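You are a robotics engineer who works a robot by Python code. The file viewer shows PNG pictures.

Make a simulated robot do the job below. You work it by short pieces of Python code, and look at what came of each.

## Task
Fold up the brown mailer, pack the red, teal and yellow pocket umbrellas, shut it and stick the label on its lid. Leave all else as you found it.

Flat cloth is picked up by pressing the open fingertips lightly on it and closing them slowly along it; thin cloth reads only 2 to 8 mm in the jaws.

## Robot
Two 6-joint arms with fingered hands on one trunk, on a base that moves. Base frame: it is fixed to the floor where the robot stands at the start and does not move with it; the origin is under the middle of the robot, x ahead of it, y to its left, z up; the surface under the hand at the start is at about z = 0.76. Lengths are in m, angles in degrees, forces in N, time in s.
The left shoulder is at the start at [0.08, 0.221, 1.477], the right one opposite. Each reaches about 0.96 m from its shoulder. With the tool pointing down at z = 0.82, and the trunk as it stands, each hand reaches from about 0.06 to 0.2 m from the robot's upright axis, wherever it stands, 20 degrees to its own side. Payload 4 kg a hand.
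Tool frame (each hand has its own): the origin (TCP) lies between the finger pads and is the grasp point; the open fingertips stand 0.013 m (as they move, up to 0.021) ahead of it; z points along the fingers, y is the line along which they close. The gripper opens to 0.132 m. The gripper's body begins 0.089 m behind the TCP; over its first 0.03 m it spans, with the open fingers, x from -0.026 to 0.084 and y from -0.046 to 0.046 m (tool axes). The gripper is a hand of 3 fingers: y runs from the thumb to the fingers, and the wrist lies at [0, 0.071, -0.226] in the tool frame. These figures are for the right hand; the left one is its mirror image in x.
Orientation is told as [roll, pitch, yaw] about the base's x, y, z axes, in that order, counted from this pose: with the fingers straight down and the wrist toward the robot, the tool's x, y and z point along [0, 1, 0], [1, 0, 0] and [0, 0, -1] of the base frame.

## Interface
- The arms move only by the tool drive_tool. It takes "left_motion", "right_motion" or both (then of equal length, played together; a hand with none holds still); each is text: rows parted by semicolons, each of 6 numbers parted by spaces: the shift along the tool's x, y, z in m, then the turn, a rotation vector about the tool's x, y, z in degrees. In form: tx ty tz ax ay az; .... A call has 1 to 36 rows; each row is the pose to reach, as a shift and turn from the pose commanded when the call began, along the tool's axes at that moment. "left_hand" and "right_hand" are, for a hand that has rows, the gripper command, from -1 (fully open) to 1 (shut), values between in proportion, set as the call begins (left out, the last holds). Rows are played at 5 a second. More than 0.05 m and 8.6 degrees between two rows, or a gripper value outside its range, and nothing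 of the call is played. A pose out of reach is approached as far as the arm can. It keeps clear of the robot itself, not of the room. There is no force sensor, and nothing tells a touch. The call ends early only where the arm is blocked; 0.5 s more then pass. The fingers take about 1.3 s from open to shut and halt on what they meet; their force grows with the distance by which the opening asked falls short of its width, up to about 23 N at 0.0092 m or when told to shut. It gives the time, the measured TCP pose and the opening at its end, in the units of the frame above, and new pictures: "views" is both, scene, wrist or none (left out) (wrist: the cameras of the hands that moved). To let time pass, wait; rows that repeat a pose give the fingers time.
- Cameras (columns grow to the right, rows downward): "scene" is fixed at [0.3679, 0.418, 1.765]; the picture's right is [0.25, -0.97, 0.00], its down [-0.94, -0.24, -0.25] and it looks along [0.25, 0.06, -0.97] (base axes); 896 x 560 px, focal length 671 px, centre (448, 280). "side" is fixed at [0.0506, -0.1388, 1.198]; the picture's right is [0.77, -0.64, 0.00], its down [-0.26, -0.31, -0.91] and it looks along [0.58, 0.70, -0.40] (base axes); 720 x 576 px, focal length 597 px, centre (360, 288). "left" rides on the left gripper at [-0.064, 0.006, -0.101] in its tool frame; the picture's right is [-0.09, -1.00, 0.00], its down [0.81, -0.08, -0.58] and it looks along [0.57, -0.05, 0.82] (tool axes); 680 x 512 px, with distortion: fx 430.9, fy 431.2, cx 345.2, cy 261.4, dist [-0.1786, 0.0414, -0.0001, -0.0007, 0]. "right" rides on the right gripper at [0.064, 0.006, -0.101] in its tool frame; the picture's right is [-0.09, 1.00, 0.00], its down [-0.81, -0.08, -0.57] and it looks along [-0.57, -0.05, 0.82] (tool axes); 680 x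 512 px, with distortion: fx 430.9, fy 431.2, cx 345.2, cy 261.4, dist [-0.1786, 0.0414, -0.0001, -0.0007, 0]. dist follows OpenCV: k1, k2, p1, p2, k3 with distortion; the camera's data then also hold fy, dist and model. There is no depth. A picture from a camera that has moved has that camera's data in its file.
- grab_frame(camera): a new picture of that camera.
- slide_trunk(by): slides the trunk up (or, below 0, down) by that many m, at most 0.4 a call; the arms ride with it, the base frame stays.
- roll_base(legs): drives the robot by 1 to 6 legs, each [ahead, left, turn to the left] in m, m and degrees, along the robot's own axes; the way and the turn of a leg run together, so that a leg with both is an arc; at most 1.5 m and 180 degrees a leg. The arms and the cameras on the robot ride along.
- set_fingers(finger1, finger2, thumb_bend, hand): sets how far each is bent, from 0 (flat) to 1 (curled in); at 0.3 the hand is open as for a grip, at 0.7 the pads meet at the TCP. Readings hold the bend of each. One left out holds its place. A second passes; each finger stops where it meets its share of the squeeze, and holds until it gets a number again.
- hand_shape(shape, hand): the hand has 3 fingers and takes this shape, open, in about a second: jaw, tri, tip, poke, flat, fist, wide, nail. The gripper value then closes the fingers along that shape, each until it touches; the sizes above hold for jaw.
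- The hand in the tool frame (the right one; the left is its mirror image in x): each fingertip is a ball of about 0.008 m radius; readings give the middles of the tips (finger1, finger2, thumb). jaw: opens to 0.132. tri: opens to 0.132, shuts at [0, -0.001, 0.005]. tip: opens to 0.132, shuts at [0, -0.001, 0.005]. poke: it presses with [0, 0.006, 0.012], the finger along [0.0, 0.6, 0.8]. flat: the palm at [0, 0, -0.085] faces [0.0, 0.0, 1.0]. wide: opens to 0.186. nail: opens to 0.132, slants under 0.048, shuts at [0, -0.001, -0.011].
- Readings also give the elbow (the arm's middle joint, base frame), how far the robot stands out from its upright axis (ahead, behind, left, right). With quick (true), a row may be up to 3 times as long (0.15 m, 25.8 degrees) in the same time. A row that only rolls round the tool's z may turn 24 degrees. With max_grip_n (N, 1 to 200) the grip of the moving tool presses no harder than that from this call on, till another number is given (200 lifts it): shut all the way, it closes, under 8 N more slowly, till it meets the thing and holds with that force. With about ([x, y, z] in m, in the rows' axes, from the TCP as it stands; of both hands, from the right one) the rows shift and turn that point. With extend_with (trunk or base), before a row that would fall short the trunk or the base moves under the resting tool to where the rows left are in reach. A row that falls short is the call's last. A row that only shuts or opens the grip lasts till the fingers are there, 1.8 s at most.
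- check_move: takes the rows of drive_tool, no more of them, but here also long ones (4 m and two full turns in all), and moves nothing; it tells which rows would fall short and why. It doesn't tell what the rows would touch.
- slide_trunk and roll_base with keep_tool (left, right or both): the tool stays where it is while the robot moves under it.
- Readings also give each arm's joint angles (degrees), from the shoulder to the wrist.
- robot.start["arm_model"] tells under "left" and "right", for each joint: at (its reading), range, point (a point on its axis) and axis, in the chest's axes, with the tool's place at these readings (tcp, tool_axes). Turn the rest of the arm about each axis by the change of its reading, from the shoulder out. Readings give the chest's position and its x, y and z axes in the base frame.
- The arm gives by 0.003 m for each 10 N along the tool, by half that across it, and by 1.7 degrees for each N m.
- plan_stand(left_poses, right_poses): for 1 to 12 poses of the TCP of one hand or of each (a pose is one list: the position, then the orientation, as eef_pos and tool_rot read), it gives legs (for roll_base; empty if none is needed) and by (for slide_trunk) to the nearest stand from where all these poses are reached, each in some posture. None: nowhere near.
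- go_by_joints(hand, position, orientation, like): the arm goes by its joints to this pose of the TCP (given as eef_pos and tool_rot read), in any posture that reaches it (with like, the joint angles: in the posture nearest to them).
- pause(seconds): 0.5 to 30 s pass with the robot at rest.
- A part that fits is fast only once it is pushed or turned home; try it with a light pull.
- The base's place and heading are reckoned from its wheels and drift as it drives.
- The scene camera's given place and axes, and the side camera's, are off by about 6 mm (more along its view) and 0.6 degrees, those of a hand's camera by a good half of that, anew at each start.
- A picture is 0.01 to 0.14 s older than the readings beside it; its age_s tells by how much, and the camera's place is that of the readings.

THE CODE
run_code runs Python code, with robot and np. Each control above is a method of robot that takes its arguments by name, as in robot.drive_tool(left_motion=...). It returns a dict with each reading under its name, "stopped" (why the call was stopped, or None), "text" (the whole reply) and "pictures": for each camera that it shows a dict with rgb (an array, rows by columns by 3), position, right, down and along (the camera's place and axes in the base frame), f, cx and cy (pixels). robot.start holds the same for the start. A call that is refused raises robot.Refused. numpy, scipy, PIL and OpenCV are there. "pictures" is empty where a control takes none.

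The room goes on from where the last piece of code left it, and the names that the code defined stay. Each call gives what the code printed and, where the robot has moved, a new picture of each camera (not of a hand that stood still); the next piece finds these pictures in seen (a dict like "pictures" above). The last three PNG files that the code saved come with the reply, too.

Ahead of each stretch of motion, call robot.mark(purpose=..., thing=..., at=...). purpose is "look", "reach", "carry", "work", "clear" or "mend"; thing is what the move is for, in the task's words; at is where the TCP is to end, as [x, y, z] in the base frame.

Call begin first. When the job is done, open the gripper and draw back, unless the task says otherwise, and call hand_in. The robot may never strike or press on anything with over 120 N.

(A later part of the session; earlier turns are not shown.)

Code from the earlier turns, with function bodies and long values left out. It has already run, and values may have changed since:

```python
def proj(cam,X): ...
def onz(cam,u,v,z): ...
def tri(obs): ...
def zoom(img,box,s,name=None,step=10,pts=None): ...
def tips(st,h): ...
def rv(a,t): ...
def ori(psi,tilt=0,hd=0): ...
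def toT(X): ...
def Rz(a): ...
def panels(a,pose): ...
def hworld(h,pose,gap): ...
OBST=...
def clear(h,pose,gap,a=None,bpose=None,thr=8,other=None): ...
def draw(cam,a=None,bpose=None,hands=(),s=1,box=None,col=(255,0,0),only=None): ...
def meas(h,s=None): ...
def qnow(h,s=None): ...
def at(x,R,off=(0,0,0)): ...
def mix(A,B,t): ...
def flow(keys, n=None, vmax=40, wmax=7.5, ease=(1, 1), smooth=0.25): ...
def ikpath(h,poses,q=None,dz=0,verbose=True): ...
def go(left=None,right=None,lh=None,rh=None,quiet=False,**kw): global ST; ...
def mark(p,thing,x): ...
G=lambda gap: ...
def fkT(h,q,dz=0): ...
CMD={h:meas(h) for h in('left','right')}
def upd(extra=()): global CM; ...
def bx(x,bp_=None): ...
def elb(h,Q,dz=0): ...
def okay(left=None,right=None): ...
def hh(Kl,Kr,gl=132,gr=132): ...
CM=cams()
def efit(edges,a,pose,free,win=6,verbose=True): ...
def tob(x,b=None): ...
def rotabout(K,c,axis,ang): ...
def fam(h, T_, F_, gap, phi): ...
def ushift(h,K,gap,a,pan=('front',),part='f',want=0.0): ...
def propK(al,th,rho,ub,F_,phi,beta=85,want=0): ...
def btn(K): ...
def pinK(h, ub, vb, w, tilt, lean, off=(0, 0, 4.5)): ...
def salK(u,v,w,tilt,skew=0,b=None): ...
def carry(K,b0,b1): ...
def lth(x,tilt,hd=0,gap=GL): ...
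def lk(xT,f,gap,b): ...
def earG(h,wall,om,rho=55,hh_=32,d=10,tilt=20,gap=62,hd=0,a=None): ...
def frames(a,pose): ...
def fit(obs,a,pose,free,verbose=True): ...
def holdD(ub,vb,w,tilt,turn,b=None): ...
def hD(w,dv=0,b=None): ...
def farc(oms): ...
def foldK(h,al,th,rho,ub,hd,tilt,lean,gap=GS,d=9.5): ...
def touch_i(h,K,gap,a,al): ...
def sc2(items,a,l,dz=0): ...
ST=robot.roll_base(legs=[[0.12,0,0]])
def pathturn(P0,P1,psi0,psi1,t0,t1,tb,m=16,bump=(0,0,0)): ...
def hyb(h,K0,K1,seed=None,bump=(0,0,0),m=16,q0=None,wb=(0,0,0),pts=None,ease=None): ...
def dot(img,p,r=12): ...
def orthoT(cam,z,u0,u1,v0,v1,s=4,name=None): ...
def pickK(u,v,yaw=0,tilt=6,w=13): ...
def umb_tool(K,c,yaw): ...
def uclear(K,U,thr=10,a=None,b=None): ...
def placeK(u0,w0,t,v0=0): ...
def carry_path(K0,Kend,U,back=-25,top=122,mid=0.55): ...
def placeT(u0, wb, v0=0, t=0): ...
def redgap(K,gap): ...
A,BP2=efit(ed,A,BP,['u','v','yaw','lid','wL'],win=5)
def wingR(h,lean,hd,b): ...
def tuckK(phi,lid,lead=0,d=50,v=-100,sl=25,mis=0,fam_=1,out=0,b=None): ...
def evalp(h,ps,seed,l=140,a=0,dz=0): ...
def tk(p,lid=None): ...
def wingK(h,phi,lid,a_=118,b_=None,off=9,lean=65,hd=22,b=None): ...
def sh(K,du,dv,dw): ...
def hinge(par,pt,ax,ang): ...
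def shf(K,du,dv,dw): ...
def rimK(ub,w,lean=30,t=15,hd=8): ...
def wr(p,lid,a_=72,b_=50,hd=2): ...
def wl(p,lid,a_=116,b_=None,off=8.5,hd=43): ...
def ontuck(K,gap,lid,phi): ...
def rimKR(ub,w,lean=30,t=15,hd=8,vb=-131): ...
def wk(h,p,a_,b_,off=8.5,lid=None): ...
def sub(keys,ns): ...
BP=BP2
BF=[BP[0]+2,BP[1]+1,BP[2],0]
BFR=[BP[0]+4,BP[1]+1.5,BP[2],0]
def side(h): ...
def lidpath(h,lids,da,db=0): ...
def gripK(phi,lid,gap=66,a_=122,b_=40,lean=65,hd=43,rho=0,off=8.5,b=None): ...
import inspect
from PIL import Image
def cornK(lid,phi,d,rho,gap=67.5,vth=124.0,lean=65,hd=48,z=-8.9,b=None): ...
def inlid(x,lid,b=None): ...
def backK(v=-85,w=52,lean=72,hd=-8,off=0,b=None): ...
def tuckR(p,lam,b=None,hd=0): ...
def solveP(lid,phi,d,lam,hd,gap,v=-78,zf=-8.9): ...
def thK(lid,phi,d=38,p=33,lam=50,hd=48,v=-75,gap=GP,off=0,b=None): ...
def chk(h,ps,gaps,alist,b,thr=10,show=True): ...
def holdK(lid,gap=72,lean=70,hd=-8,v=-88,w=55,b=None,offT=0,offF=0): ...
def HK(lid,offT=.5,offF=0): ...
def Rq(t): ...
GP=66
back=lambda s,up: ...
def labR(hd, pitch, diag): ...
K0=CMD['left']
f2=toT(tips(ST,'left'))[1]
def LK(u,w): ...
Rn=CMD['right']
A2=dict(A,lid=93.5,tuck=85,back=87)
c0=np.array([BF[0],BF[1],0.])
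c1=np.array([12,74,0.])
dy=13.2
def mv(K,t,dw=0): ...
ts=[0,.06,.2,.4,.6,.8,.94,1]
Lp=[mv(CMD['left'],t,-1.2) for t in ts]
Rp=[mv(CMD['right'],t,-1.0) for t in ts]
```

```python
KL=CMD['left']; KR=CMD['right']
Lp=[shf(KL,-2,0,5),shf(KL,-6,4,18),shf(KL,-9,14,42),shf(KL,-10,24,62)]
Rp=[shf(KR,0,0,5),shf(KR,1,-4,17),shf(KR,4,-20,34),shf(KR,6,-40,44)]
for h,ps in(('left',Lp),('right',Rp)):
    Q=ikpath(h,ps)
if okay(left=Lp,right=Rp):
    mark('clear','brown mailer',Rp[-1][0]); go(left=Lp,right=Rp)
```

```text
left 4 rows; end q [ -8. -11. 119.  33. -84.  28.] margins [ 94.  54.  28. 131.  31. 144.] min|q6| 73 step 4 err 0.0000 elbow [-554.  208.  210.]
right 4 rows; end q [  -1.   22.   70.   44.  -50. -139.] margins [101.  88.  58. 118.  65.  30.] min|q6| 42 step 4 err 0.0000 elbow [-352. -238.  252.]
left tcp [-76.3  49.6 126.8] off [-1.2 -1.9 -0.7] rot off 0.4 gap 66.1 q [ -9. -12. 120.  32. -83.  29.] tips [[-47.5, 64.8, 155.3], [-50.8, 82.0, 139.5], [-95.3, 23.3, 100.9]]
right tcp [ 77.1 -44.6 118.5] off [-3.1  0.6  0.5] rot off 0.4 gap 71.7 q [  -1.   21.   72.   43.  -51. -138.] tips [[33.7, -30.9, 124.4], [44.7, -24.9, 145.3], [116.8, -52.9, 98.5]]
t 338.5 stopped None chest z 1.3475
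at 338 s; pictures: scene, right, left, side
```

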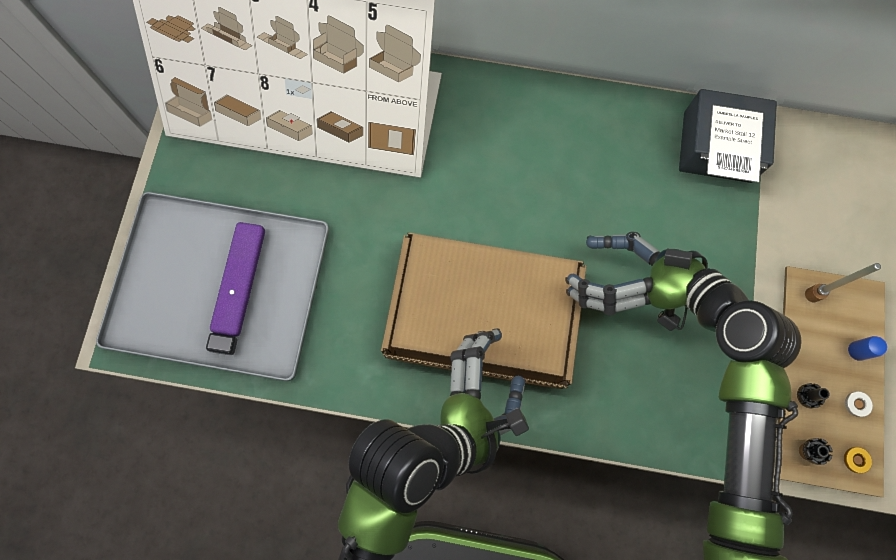

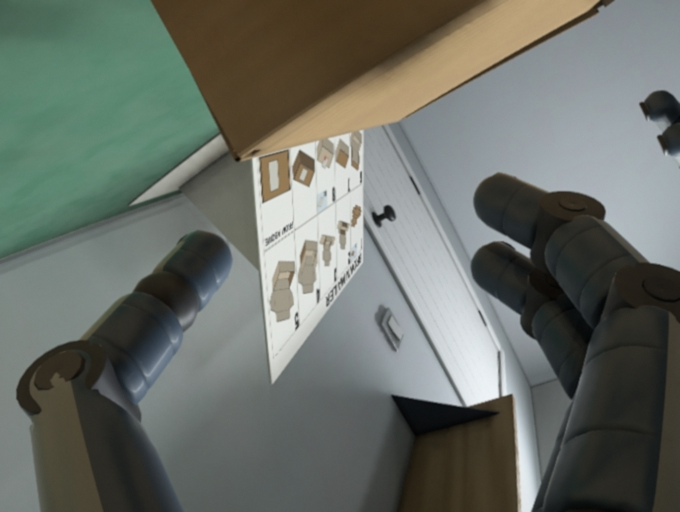

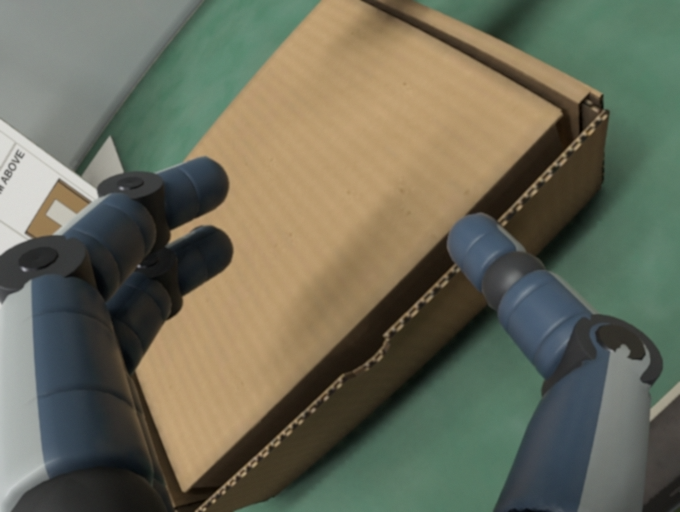

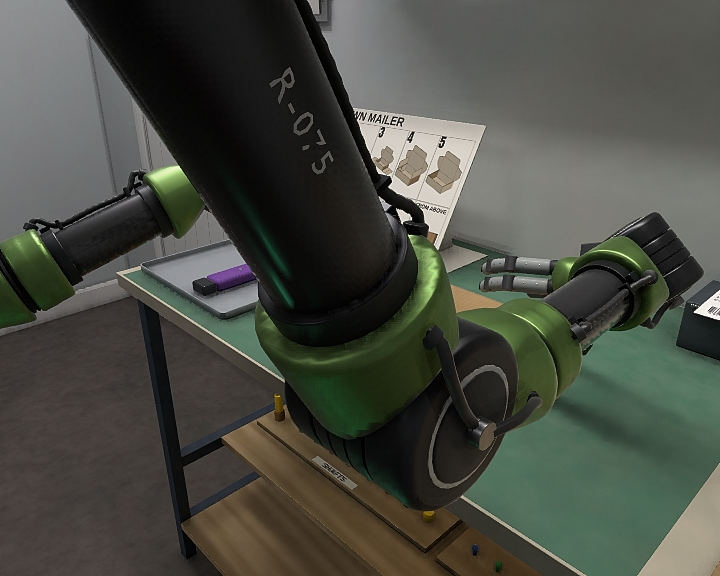

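```python
upd()
A2=dict(A,lid=95,tuck=85,back=86)
edl=[('scene','front',(-162.7,30),(-162.7,125)),('scene','front',(-162.7,-125),(-162.7,-95)),('scene','lid',(175,120.5),(320,120.5)),('scene','lid',(240,-120.5),(320,-120.5)),('scene','back',(163.5,-110),(163.5,110))]
a_,b_=efit(edl,A2,[1,75,-1,0],['u','v','yaw'],win=5)
A.update(a_); BP=list(b_); BF=[BP[0]+2,BP[1]+1,BP[2],0]; BFR=[BP[0]+4,BP[1]+1.5,BP[2],0]; EX=Rz(BP[2])@[1,0,0]; EV=Rz(BP[2])@[0,1,0]
Image.fromarray(draw(CM['scene'],A,BP,s=3.5,box=(360,215,620,410),only=['lid','front','back','oL','oR'])).save('/tmp/a.png')
DG=10
Rg=Rz(DG)@ori(0,80,0)
Kg=at([274,-254,72.],Rg,(0,0,4.5)); Kp=(Kg[0]-Rz(DG)@[50,0,0]+[0,0,3],Rg)
q0=qnow('right'); q5=ikpath('right',[Kp,Kp],q=np.array([0,35,50,0,-40,0.]))[-1]; ikpath('right',[Kg],q=q5)
J=[fkT('right',q0+(q5-q0)*t,0) for t in np.linspace(0,1,11)]
for K in J:
    n,c,r=hworld('right',K,50); print(K[0].round(),(c[:,2]-r).min().round(),clear('right',K,50,A,BFR,25))
print(OBST)
for tilt,hd in((38,-60),(45,-60),(30,-50)):
    for P in ([30,190,150],[55,60,88],[-40,40,88]):
        K=(np.array(P,float),ori(hd,tilt,hd)); Q=ikpath('left',flow([CMD['left'],K],n=8),verbose=False); print(tilt,hd,P,Q[-1].round(),elb('left',Q)[0][-1].round())
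```

```text
{'u': 1.1, 'v': 80.6, 'yaw': -0.0} n 50 rms 1.18
right 2 rows; end q [  5.  28.  53.  15. -44. -24.] margins [102.  94.  51. 149.  71. 148.] min|q6| 44 step 0 err 0.0000 elbow [-317. -264.  273.]
right 1 rows; end q [  4.  44.  25.  18. -31. -28.] margins [103.  80.  23. 146.  84. 144.] min|q6| 31 step 0 err 0.0000 elbow [-241. -265.  340.]
[ 74. -47. 122.] 81.0 back/thtip:20 back/th:22 lid/thtip:22 eBR/thtip:23 eBR/th:25 oR/thtip:20 oR/th:22 rR/thtip:22 rR/th:24 iR/thtip:23 wR/thtip:24
[ 91. -57. 121.] 78.0 
[109. -69. 120.] 77.0 
[128. -85. 118.] 74.0 
[ 147. -103.  115.] 65.0 
[ 164. -124.  111.] 57.0 
[ 181. -148.  105.] 48.0 
[ 195. -174.   99.] 40.0 
[ 207. -203.   92.] 32.0 
[ 215. -233.   84.] 24.0 
[ 220. -263.   76.] 16.0 table/th:18
{'rod': ([108, -423, -2], [134, -397, 175]), 'gears': ([-160, -560, -2], [135, -375, 55]), 'disp': ([297, -315, -2], [408, -195, 72]), 'label': ([262, -294, 70], [380, -215, 74]), 'tray': ([-146, 338, -2], [106, 640, 25]), 'table': ([-177.5, -1500, -40], [445, 660, -1.8]), 'blue': ([30, -492, 0], [60, -462, 70])}
38 -60 [30, 190, 150] [   8.   24.   92.   -2. -116.  -68.] [-334.  223.  258.]
38 -60 [55, 60, 88] [  -6.   25.   79.   -2. -105.  -53.] [-325.  176.  264.]
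38 -60 [-40, 40, 88] [ -10.   11.   99.   -1. -112.  -49.] [-409.  179.  226.]
45 -60 [30, 190, 150] [  11.   22.   93.    5. -113.  -68.] [-347.  230.  252.]
45 -60 [55, 60, 88] [  -4.   23.   81.    4. -101.  -54.] [-340.  185.  255.]
45 -60 [-40, 40, 88] [  -8.    9.  101.    4. -106.  -50.] [-426.  187.  221.]
30 -50 [30, 190, 150] [   4.   25.   91.   -9. -122.  -58.] [-326.  212.  263.]
30 -50 [55, 60, 88] [ -10.   28.   76.   -7. -112.  -41.] [-313.  163.  272.]
30 -50 [-40, 40, 88] [ -14.   14.   97.   -6. -119.  -37.] [-394.  167.  232.]
at 338 s; pictures: a.png
```

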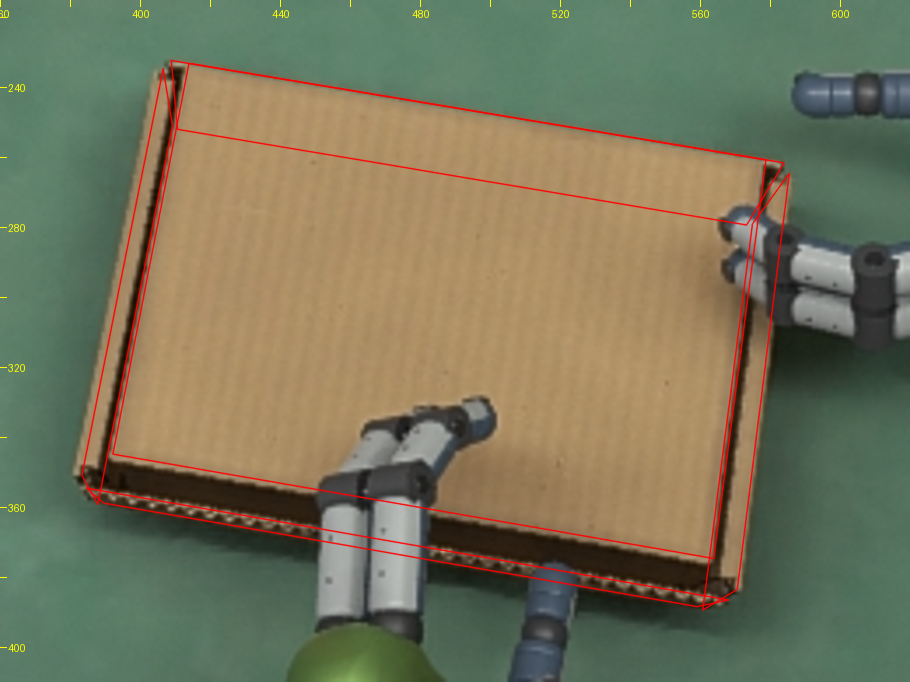

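```python
BP[0]-=1; BF[0]-=1; BFR[0]-=1
Kp=(Kg[0]-Rz(DG)@[46,0,0]+[2,0,2],Rg)
q5=ikpath('right',[Kp,Kp],q=np.array([0,35,50,0,-40,0.]),verbose=False)[-1]
J=[fkT('right',q0+(q5-q0)*t,0) for t in np.linspace(0,1,11)]
J=[CMD['right']]+[(K[0]+np.array([-6,0,14])*np.sin(np.pi*(i+1)/10),K[1]) for i,K in enumerate(J[1:-1])]+[Kp]
Rp=flow(J,vmax=42,wmax=8.2,smooth=.1)
KLw=(np.array([25,205,135.]),ori(-60,47,-60))
Lp=flow([CMD['left'],(np.array([-35,120,150.]),mix(CMD['left'],KLw,.45)[1]),KLw],n=len(Rp),smooth=.4)
Q=ikpath('right',Rp); Q=ikpath('left',Lp); print(np.abs(elb('left',Q)[0][:,1]+16).min())
print([clear('left',K,20,A,BF,20) for K in Lp]); print([clear('right',K,45,A,BFR,15) for K in Rp])
if okay(left=Lp,right=Rp):
    mark('reach','label',Kp[0]); go(left=Lp,right=Rp,lh=1,rh=G(36))
```

```text
right 15 rows; end q [  5.  30.  51.  15. -43. -24.] margins [102.  87.  49. 121.  64.  37.] min|q6| 43 step 9 err 0.0000 elbow [-309. -264.  278.]
left 15 rows; end q [  13.   20.   92.    7. -110.  -70.] margins [ 94.  55.  28. 130.   2. 102.] min|q6| 86 step 8 err 0.0000 elbow [-357.  236.  248.]
217.2730369133246
['', '', '', '', '', '', '', '', '', '', '', '', '', '', '']
['', '', '', '', '', '', '', '', '', '', '', '', '', '', '']
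left tcp [ 23.4 204.7 134.2] off [-1.6 -0.3 -0.8] rot off 0.3 gap 0.0 q [  13.   19.   94.    7. -111.  -69.] tips [[16.0, 194.5, 133.1], [36.9, 206.3, 133.3], [23.3, 204.4, 131.8]]
right tcp [ 223.6 -262.5   74.9] off [-2.7  0.2  0.1] rot off 0.4 gap 35.7 q [  6.  28.  54.  16. -44. -24.] tips [[230.6, -248.5, 99.7], [235.5, -272.8, 100.1], [222.6, -262.8, 47.9]]
t 342.4 stopped None chest z 1.3457
at 342 s; pictures: scene, right, left, side
```

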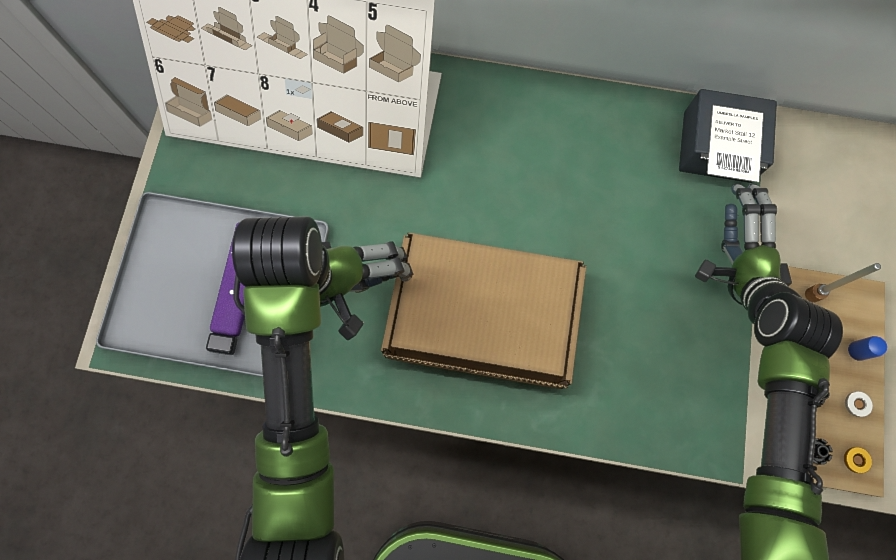

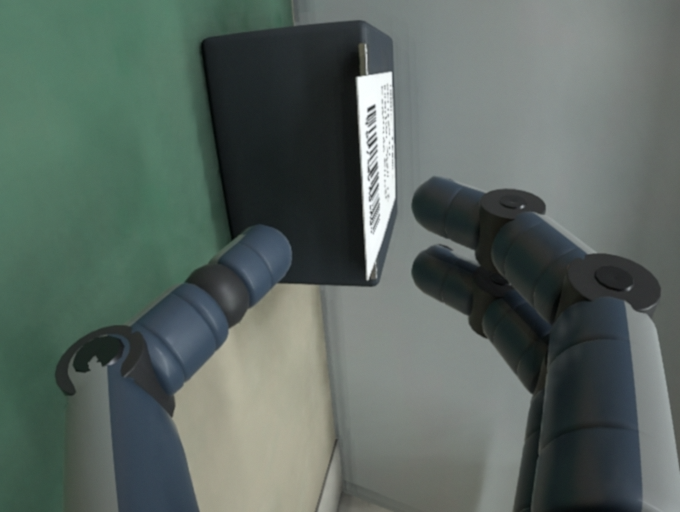

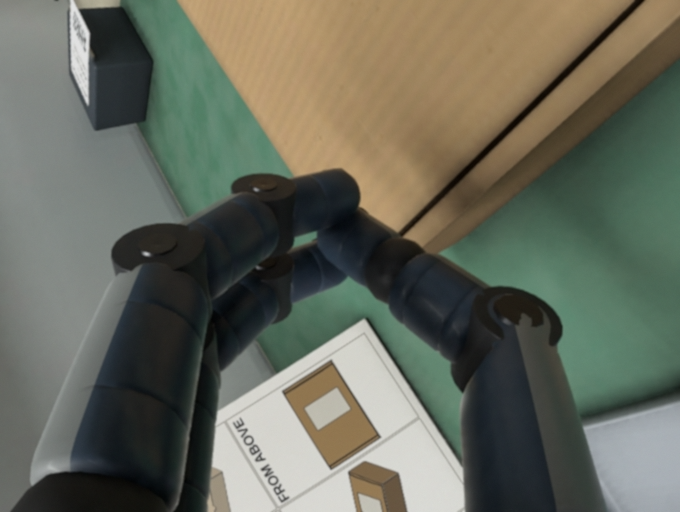

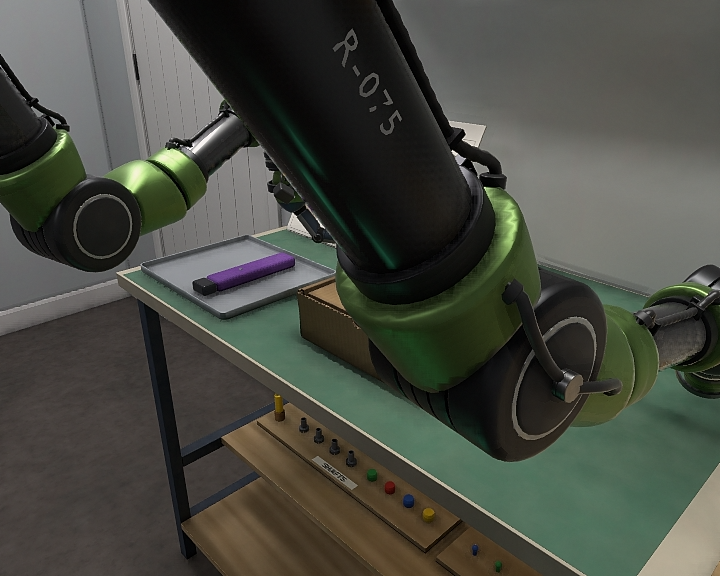

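```python
upd()
L0=np.array([[262.5,-215.7,72],[262.5,-293,72],[379.5,-293,72],[379.5,-215.7,72]])
print(proj(CM['right'],L0).round(1),proj(CM['scene'],L0).round(1))
Image.fromarray(np.array(zoom(CM['right']['rgb'],(320,40,440,300),4,step=10))).save('/tmp/a.png')
Image.fromarray(np.array(zoom(CM['scene']['rgb'],(690,95,790,225),7,step=10))).save('/tmp/b.png')
```

```text
[[342.5  77.4]
 [354.9 282.7]
 [385.9 197.4]
 [381.7  71.4]] [[707.7 173.7]
 [759.3 182. ]
 [763.2 112.7]
 [713.1 104.8]]
at 342 s; pictures: a.png, b.png
```

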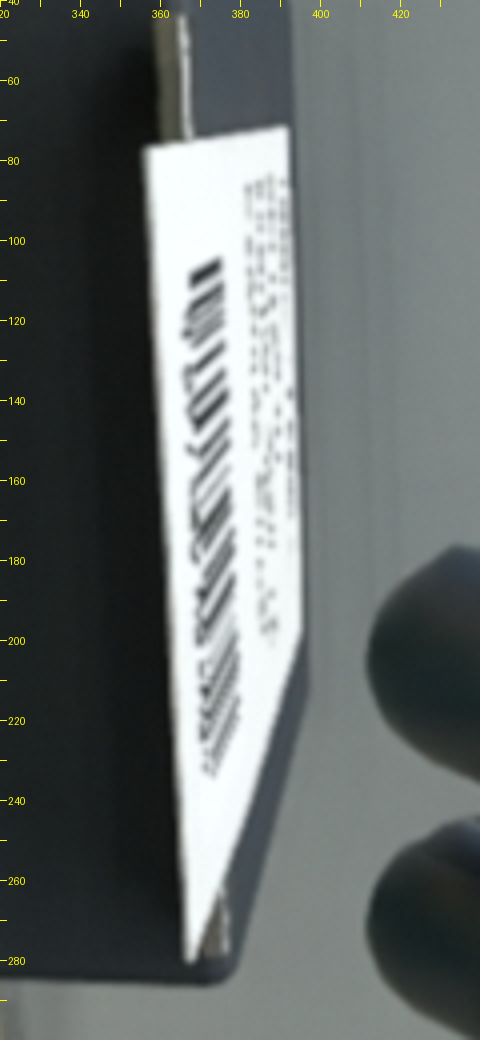

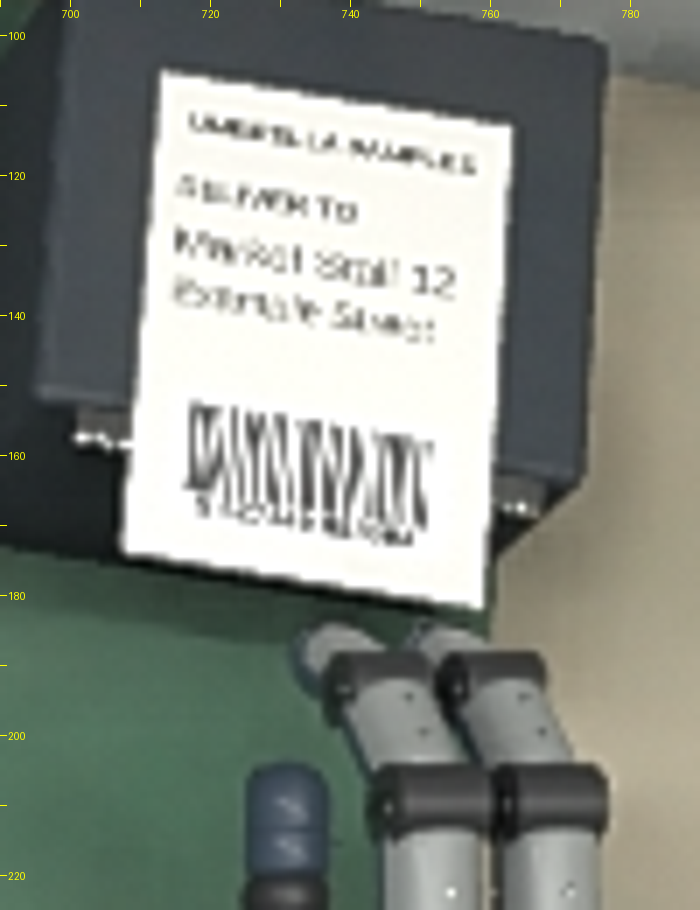

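```python
from scipy.optimize import least_squares
px=np.array([[356,76.5],[366.5,280.5],[395.5,198],[392,71.5]])
LW,LL=76.8,116
def labpts(p): return np.array([[0,LW/2,0],[0,-LW/2,0],[LL,-LW/2,0],[LL,LW/2,0]])@(Rz(p[3])@rv([0,1,0],np.radians(p[4]))).T+p[:3]
r=least_squares(lambda p:np.r_[(proj(CM['right'],labpts(p))-px).ravel(),p[3]*.5,p[4]*.3],[262,-254,76,0,0]); print(r.x.round(1),r.fun.round(1))
# finger tips seen vs. read
T_=toT(tips(ST,'right')); print(proj(CM['right'],T_).round(1), proj(CM['scene'],T_).round(1))
LP=r.x
```

```text
[ 263.7 -254.    76.4   -0.3   -0.8] [ 0.2 -0.1 -0.3  0.2 -0.2 -0.5  0.2  0.4 -0.1 -0.2]
[[424.3 198.5]
 [425.2 268.8]
 [248.1 252.9]] [[736.  189.6]
 [753.2 189. ]
 [730.7 209.2]]
at 342 s; pictures: none, as the robot has not moved
```

```python
Kg=at([276.5+2.7,-254.2,72.3],Rg,(0,0,4.5))
Rp=[mix(CMD['right'],Kg,t) for t in (.2,.55,.85,1)]
if okay(right=Rp):
    mark('reach','label',Kg[0]); go(right=Rp,quiet=True); go(right=[Kg],rh=1,max_grip_n=15)
```

```text
left tcp [ 23.4 205.  134.1] off [-1.6  0.  -0.9] rot off 0.3 gap 0.0 q [  13.   19.   94.    7. -111.  -69.] tips [[16.0, 194.8, 133.0], [36.9, 206.6, 133.2], [23.3, 204.7, 131.7]]
right tcp [ 272.8 -253.2   74.5] off [-2.   1.8  1.4] rot off 0.3 gap 0.1 q [  4.  42.  29.  18. -33. -27.] tips [[276.2, -240.7, 80.1], [280.7, -264.3, 79.8], [274.2, -253.3, 67.1]]
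t 346.6 stopped None chest z 1.3457
at 347 s; pictures: scene, right, side
```

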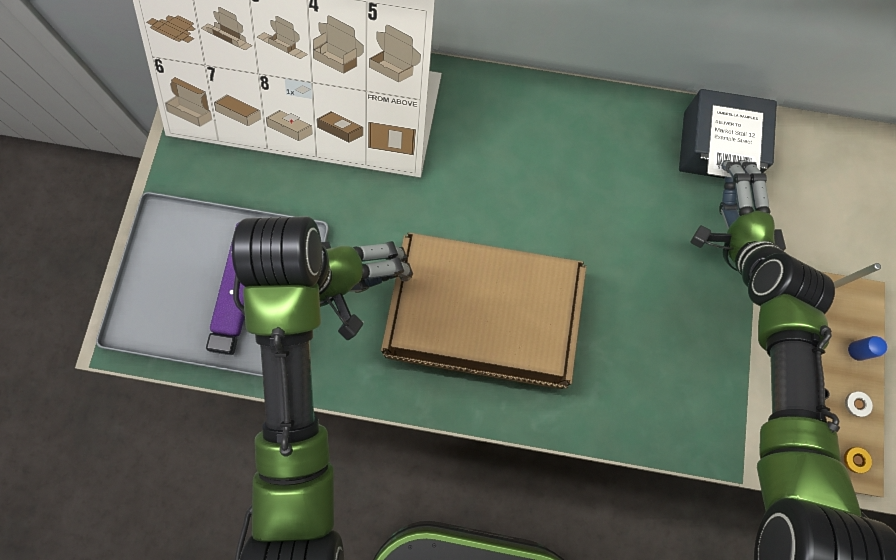

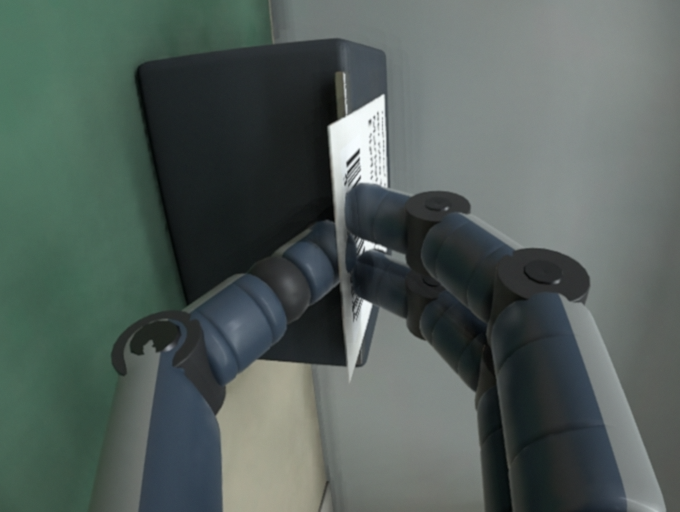

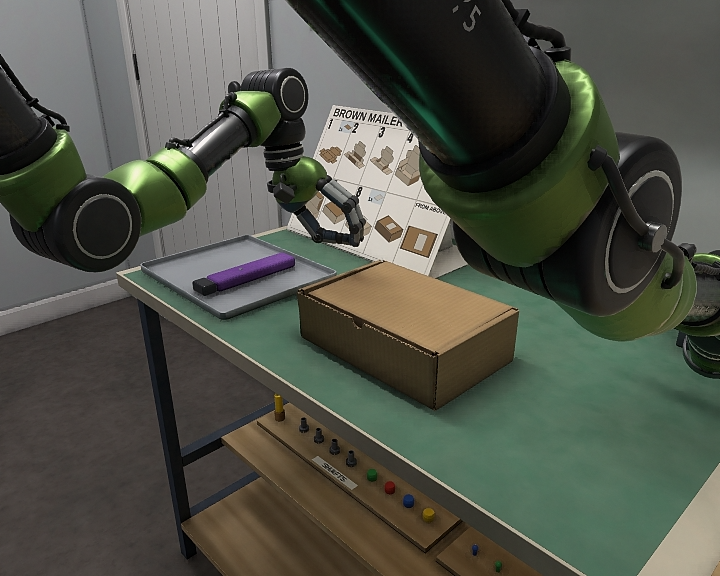

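```python
K0=CMD['right']
Rp=[shf(K0,-4,0,1),shf(K0,-13,0,4),shf(K0,-25,0,9),shf(K0,-35,0,14)]
mark('work','label',Rp[-1][0]); go(right=Rp)
```

```text
left tcp [ 23.3 204.7 134.2] off [-1.7 -0.3 -0.8] rot off 0.3 gap 0.0 q [  13.   19.   94.    7. -111.  -69.] tips [[15.9, 194.5, 133.1], [36.8, 206.3, 133.3], [23.2, 204.4, 131.8]]
right tcp [ 237.1 -252.5   87.3] off [-2.7  2.5  0.2] rot off 0.5 gap 0.1 q [  4.  30.  53.  14. -45. -22.] tips [[240.6, -240.5, 90.9], [246.3, -263.2, 92.2], [237.7, -253.0, 81.3]]
t 348.5 stopped None chest z 1.3457
at 349 s; pictures: scene, right, side
```

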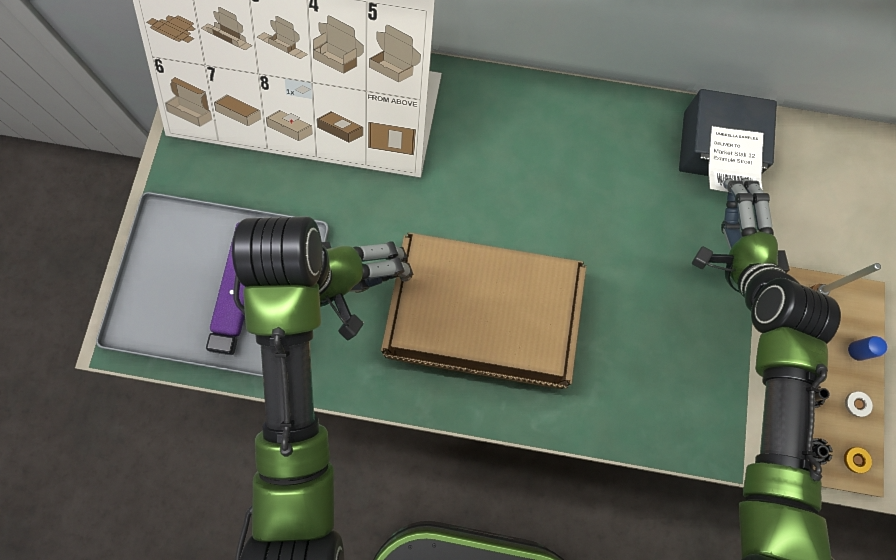

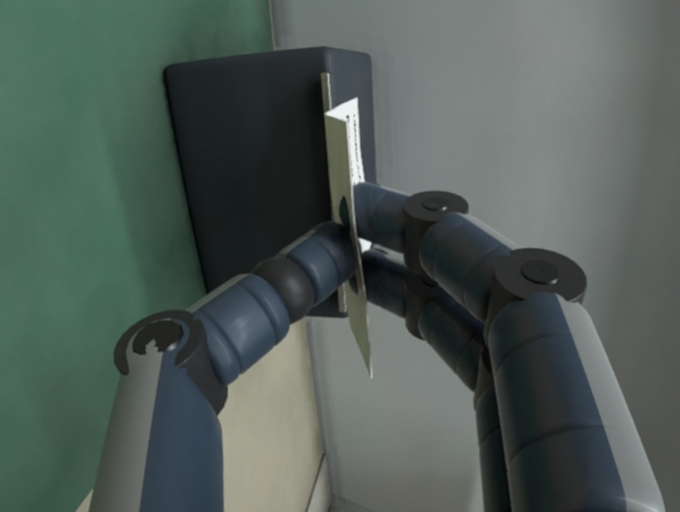

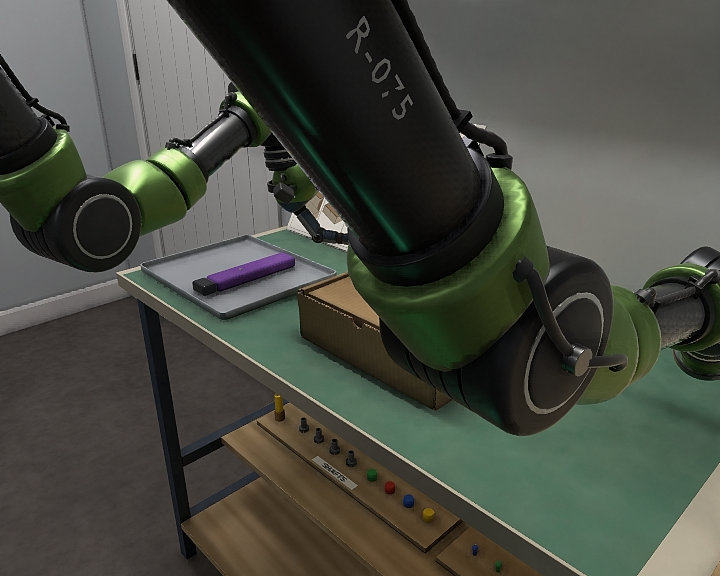

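```python
upd()
Image.fromarray(np.array(zoom(CM['right']['rgb'],(280,60,460,400),3,step=20))).save('/tmp/a.png')
Image.fromarray(np.array(zoom(CM['scene']['rgb'],(690,95,790,225),7,step=10))).save('/tmp/b.png')
p,R=meas('right'); print(((toT(tips(ST,'right'))-p)@R).round(1)); print({k:v for k,v in ST.items() if 'right' in k and ('bend' in k or 'finger' in k or 'grip' in k)})
```

```text
[[ 11.2   4.5   4.9]
 [-12.1   6.1   6.2]
 [ -0.6  -5.8   1.6]]
{'right_finger_gap': 0.0001, 'right_bend': [0.71, 0.71, 0.73], 'right_fingertips': [[0.0112, 0.0045, 0.0049], [-0.0121, 0.0061, 0.0062], [-0.0006, -0.0058, 0.0016]]}
at 349 s; pictures: a.png, b.png
```

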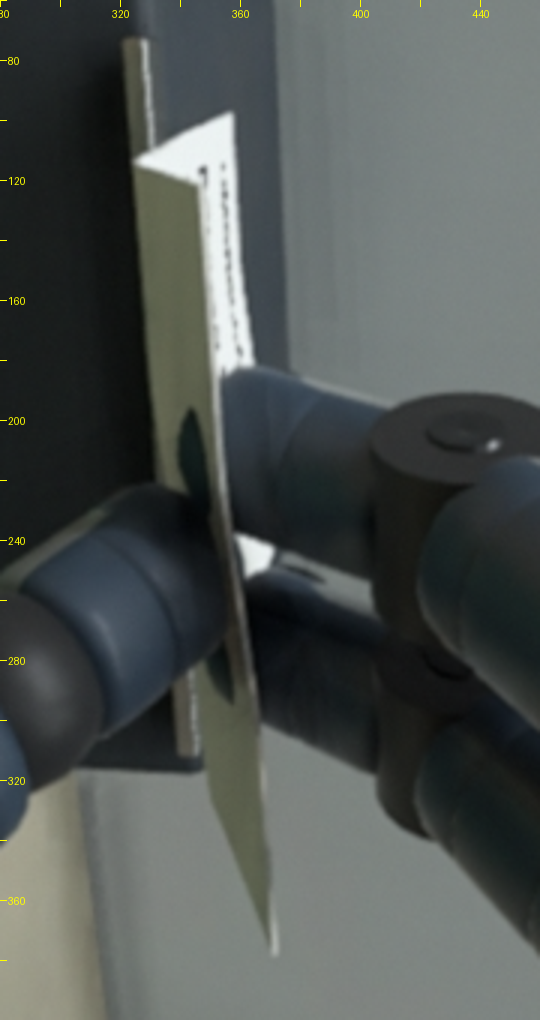

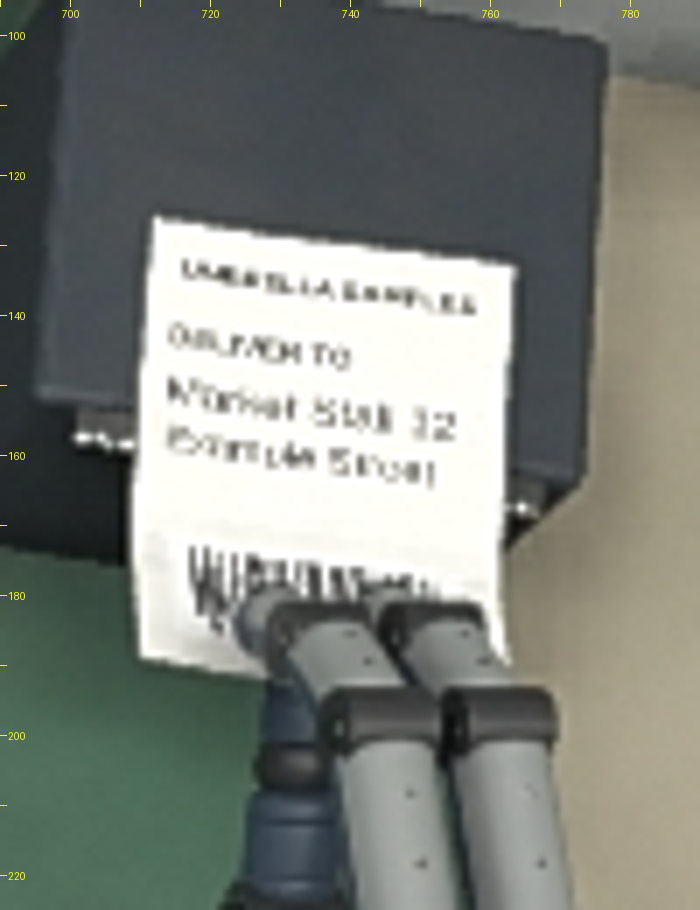

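```python
K0=CMD['right']
Kd=(np.array([-22,62,205.]),Rg)
keys=[K0,shf(K0,-14,0,45),shf(K0,-55,25,105),(np.array([70,-70,215.]),Rg),Kd]
Rp=flow(keys,vmax=36,smooth=.3)
Q=ikpath('right',Rp); print(elb('right',Q)[0][-1].round(),hh(CMD['left'],Rp[-1],0,0)); print([K[0].round().tolist() for K in Rp[:6]])
print([clear('right',K,0,A,BFR,25) for K in Rp])
if okay(right=Rp):
    mark('carry','label',Kd[0]); go(right=Rp)
```

```text
right 16 rows; end q [-43.   5. 109. -20. -79.  30.] margins [ 64.  70.  37. 144.  36. 142.] min|q6| 47 step 10 err 0.0000 elbow [-474. -194.  213.]
[-474. -194.  213.] (96, 'cam', 'cam')
[[236.0, -255.0, 100.0], [228.0, -254.0, 124.0], [212.0, -246.0, 153.0], [194.0, -235.0, 178.0], [174.0, -214.0, 194.0], [154.0, -188.0, 198.0]]
['label/thtip:20 label/th:22', '', '', '', '', '', '', '', '', '', '', '', '', '', '', '']
left tcp [ 22.8 206.2 133.2] off [-2.2  1.2 -1.8] rot off 0.3 gap 0.0 q [  13.   19.   94.    7. -111.  -69.] tips [[15.4, 196.0, 132.1], [36.3, 207.8, 132.3], [22.7, 206.0, 130.8]]
right tcp [-23.8  63.6 206.2] off [-1.8  1.6  1.2] rot off 0.3 gap 0.1 q [-43.   4. 110. -20. -79.  30.] tips [[-20.2, 75.6, 209.8], [-15.5, 53.4, 210.5], [-21.6, 63.8, 199.1]]
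t 352.2 stopped None chest z 1.3465
at 352 s; pictures: scene, right, side
```

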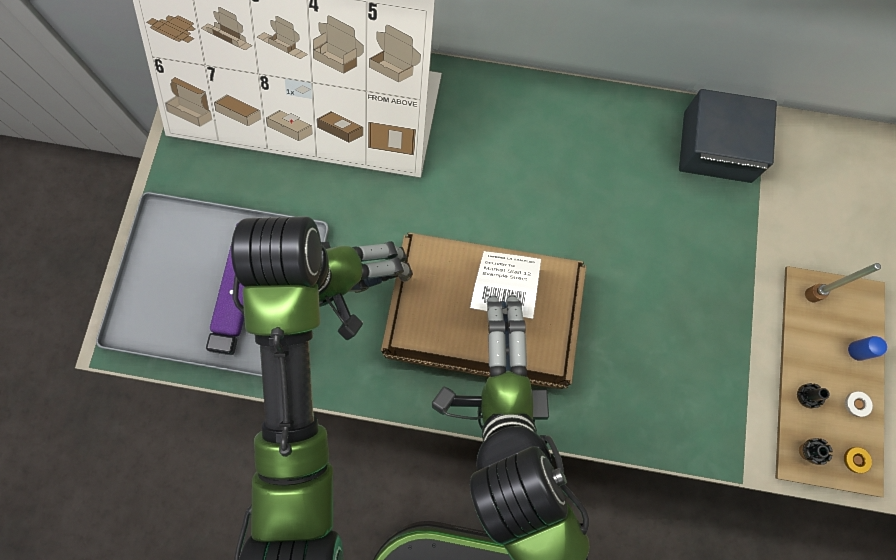

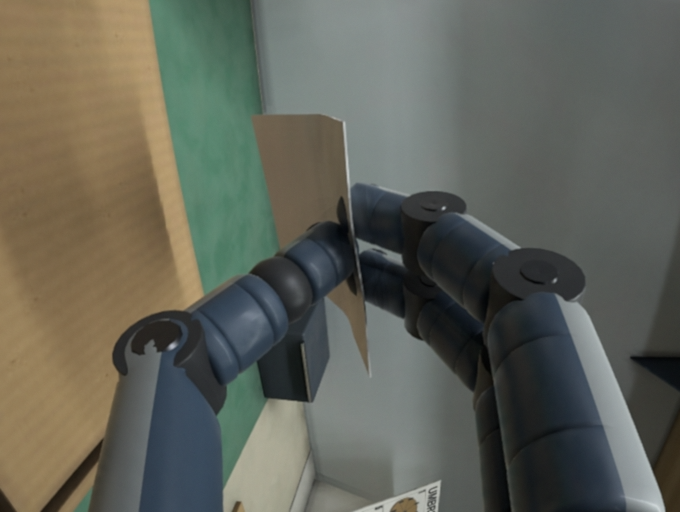

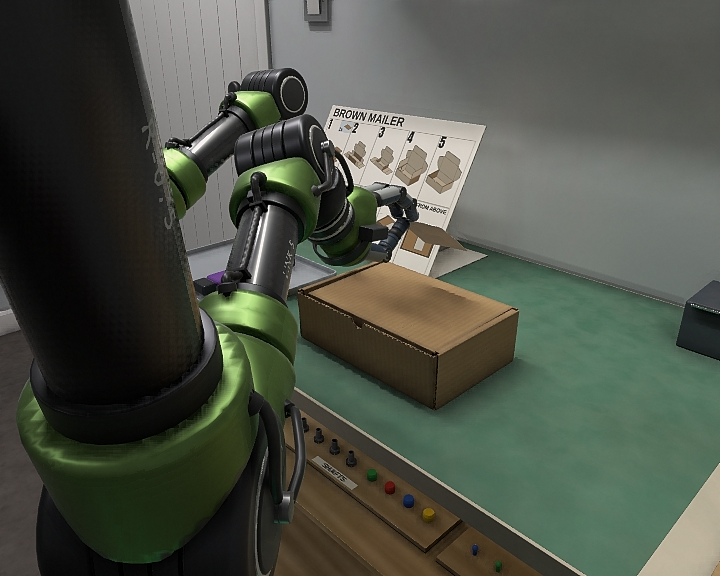

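```python
upd()
Image.fromarray(np.array(zoom(CM['scene']['rgb'],(455,235,565,335),8,step=10))).save('/tmp/a.png')
Image.fromarray(np.array(zoom(CM['side']['rgb'],(370,180,490,280),8,step=10))).save('/tmp/b.png')
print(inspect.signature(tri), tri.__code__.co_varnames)
```

```text
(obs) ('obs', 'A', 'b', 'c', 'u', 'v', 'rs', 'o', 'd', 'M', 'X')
at 352 s; pictures: a.png, b.png
```

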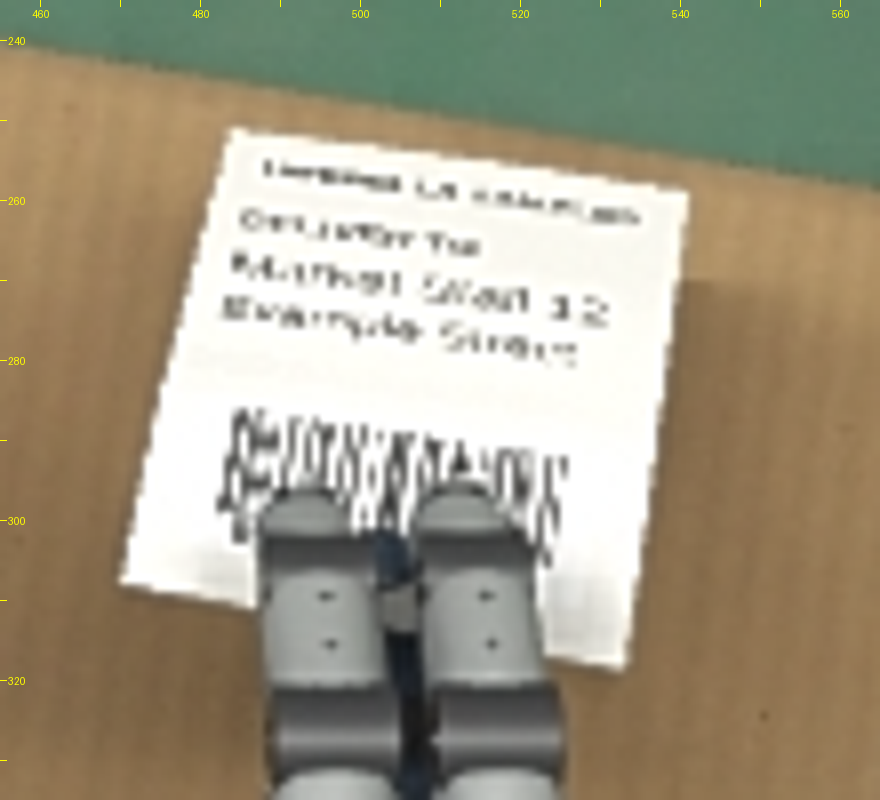

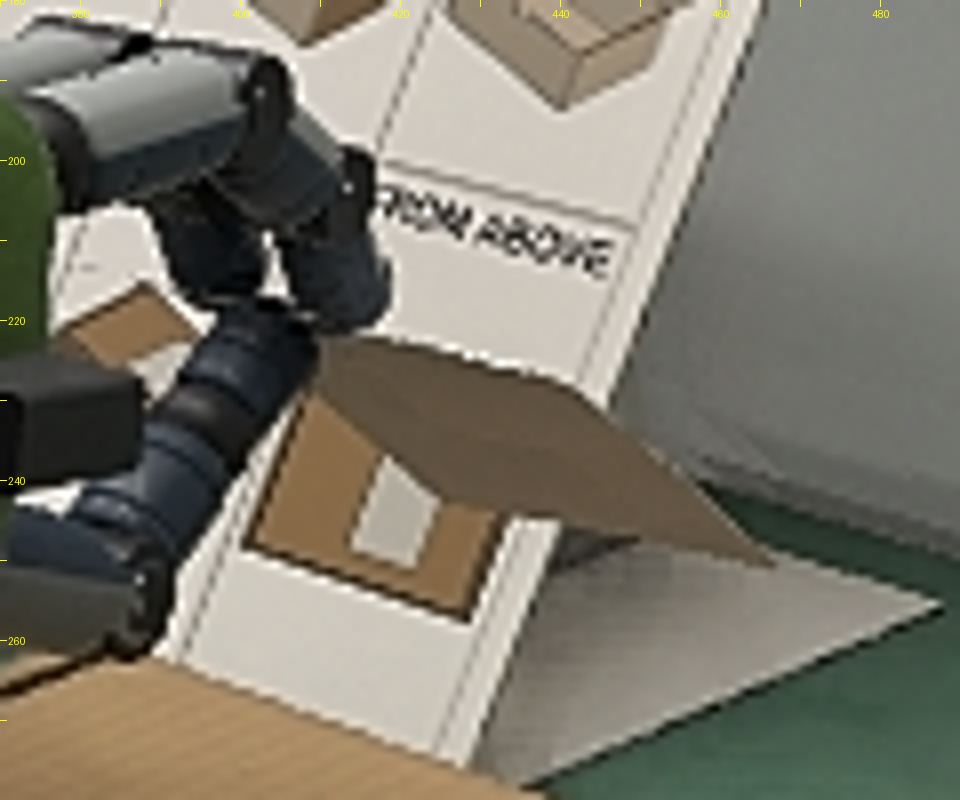

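```python
def tri2(obs):
    r=least_squares(lambda X:np.concatenate([proj(CM[c],X[None])[0]-p for c,p in obs]),[20,60,180.]); return r.x.round(1),np.abs(r.fun).max().round(1)
print('FL',tri2([('scene',(483.7,251)),('side',(426,242.5))]),tri2([('scene',(483.7,251)),('right',(253-15,116))]))
print('FR',tri2([('scene',(541,259)),('side',(467,251))]))
print('NL',tri2([('scene',(470,308)),('right',(344-15,121-2))]))
print('NR',tri2([('scene',(533.3,318.7)),('right',(370-15,377-2))]))
T_=toT(tips(ST,'right')); print(proj(CM['scene'],T_).round(1),proj(CM['side'],T_).round(1))
print(panels(A,BP)['lid'].round(1))
for nm,pxy in (('BL',(411.5,234.5)),('BR',(578.5,261.5)),('FL',(391.5,345.8)),('FR',(563,375))): print(nm,np.round(onz(CM['scene'],*pxy,77.5),1))
```

```text
FL (array([ 61.5,  97.1, 144. ]), np.float64(0.4)) (array([ 61.4,  95.9, 142.3]), np.float64(1.1))
FR (array([ 60.2,  21.6, 151.8]), np.float64(0.5))
NL (array([-34.1, 102.7, 209.3]), np.float64(0.2))
NR (array([-32.9,  27.5, 211.3]), np.float64(1.5))
[[494.1 300.7]
 [512.9 299.9]
 [502.9 305.4]] [[399.3 213.7]
 [414.6 216.1]
 [405.1 223.9]]
[[ 90.6 -40.   78.3]
 [-74.9 -39.9  75.4]
 [-74.8 201.1  75.4]
 [ 90.6 201.   78.3]]
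BL [ 89.  204.1  77.5]
BR [ 90.3 -40.   77.5]
FL [-75.9 201.4  77.5]
FR [-75.2 -38.7  77.5]
at 352 s; pictures: none, as the robot has not moved
```

```python
pm,Rm=meas('right'); grip=np.array([-22.,64.3,204.5])  # pinch point in the scene frame
K1=rotabout(CMD['right'],grip,[1,0,0],4)
def RK(u,w,v=66): return K1[0]+np.array([u,v,w])-grip,K1[1]
Kt=RK(-19,135); Kl=RK(-26,126)
print(clear('right',(Kl[0]+[-1.8,1.6,1.2],Kl[1]),0,A,BFR,14))
def PK(u,v,w,R): 
    n,c,r=hworld('left',(np.zeros(3),R),0); i=np.argmin(c[:,2]-r); return (np.array([u,v,w])-(c[i]-[0,0,r[i]]),R),n[i]
for psi,tilt,hd in((-60,41,-60),(-80,42,-80),(-90,42,-90),(-100,42,-100),(-60,45,-80),(-70,44,-90),(-45,45,-75),(-30,45,-70)):
    R=ori(psi,tilt,hd); K,nm=PK(54,68,78,R); K2,_=PK(-34,68,78,R); Q=ikpath('left',flow([CMD['left'],K],n=6)+[K2],verbose=False)
    print(psi,tilt,hd,nm,Q[-2].round(),Q[-1].round(),elb('left',Q)[0][-2:,1].round(),hh(K,Kl,0,0))
```

```text
front/th:8 lid/th:6 tuck/th:6
-60 41 -60 thtip [  -5.   24.   81.    1. -105.  -54.] [  -6.   11.  100.    1. -111.  -52.] [183. 190.] (-5, 'cam', 'f1')
-80 42 -80 thtip [  -3.   29.   73.    2. -102.  -75.] [  -4.   15.   94.    2. -109.  -74.] [187. 192.] (25, 'cam', 'f1')
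-90 42 -90 thtip [  -3.   32.   69.    2. -100.  -86.] [  -4.   17.   91.    2. -108.  -85.] [187. 191.] (40, 'cam', 'f1')
-100 42 -100 thtip [ -3.  35.  63.   2. -98. -96.] [  -4.   20.   87.    2. -107.  -95.] [186. 190.] (39, 'f1', 'f2tip')
-60 45 -80 thtip [  -1.   33.   65.   10. -109.  -61.] [  -1.   18.   88.   10. -117.  -59.] [194. 197.] (28, 'cam', 'f1')
-70 44 -90 thtip [  -2.   37.   59.    7. -108.  -71.] [  -2.   21.   84.    7. -118.  -69.] [191. 194.] (39, 'cam', 'f1')
-45 45 -75 thtip [  -0.   33.   64.   15. -113.  -47.] [  -1.   18.   88.   16. -121.  -45.] [197. 199.] (29, 'cam', 'f1')
-30 45 -70 thtip [   1.   33.   64.   21. -115.  -34.] [   1.   18.   87.   23. -123.  -30.] [201. 202.] (35, 'cam', 'f1')
at 352 s; pictures: none, as the robot has not moved
```

```python
RL=ori(-85,42,-85)
Kl=RK(-24.5,127); K0=CMD['right']
Rp=[mix(K0,RK(-19,150),t) for t in (.2,.55,1)]+[RK(-19,140),RK(-20,134),RK(-22.5,130),Kl]
Kh,_=PK(56,68,97,RL)
Lp=flow([CMD['left'],(np.array([52,130,122.]),mix(CMD['left'],Kh,.75)[1]),Kh],n=7,smooth=.4)
print([hh(a,b,0,0)[0] for a,b in zip(Lp,Rp)],[K[0].round().tolist() for K in Lp])
if okay(left=Lp,right=Rp):
    mark('carry','label',Kl[0]); go(left=Lp,right=Rp)
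```

```text
[92, 84, 66, 52, 42, 42, 41] [[28.0, 196.0, 133.0], [34.0, 179.0, 130.0], [43.0, 156.0, 127.0], [50.0, 130.0, 122.0], [54.0, 100.0, 119.0], [55.0, 78.0, 116.0], [56.0, 65.0, 115.0]]
left tcp [ 54.   64.4 113.5] off [-2.3 -0.6 -1.1] rot off 0.6 gap 0.0 q [  -3.   30.   74.    2. -105.  -80.] tips [[43.0, 58.4, 112.1], [66.9, 60.2, 112.1], [53.8, 64.4, 111.1]]
right tcp [-25.7  64.2 131.1] off [-1.2  0.5  3.8] rot off 0.3 gap 0.1 q [-43.   1. 100. -19. -64.  36.] tips [[-22.2, 77.2, 135.4], [-17.5, 53.7, 134.7], [-23.6, 64.8, 124.1]]
t 354.2 stopped None chest z 1.3469
at 354 s; pictures: scene, right, left, side
```

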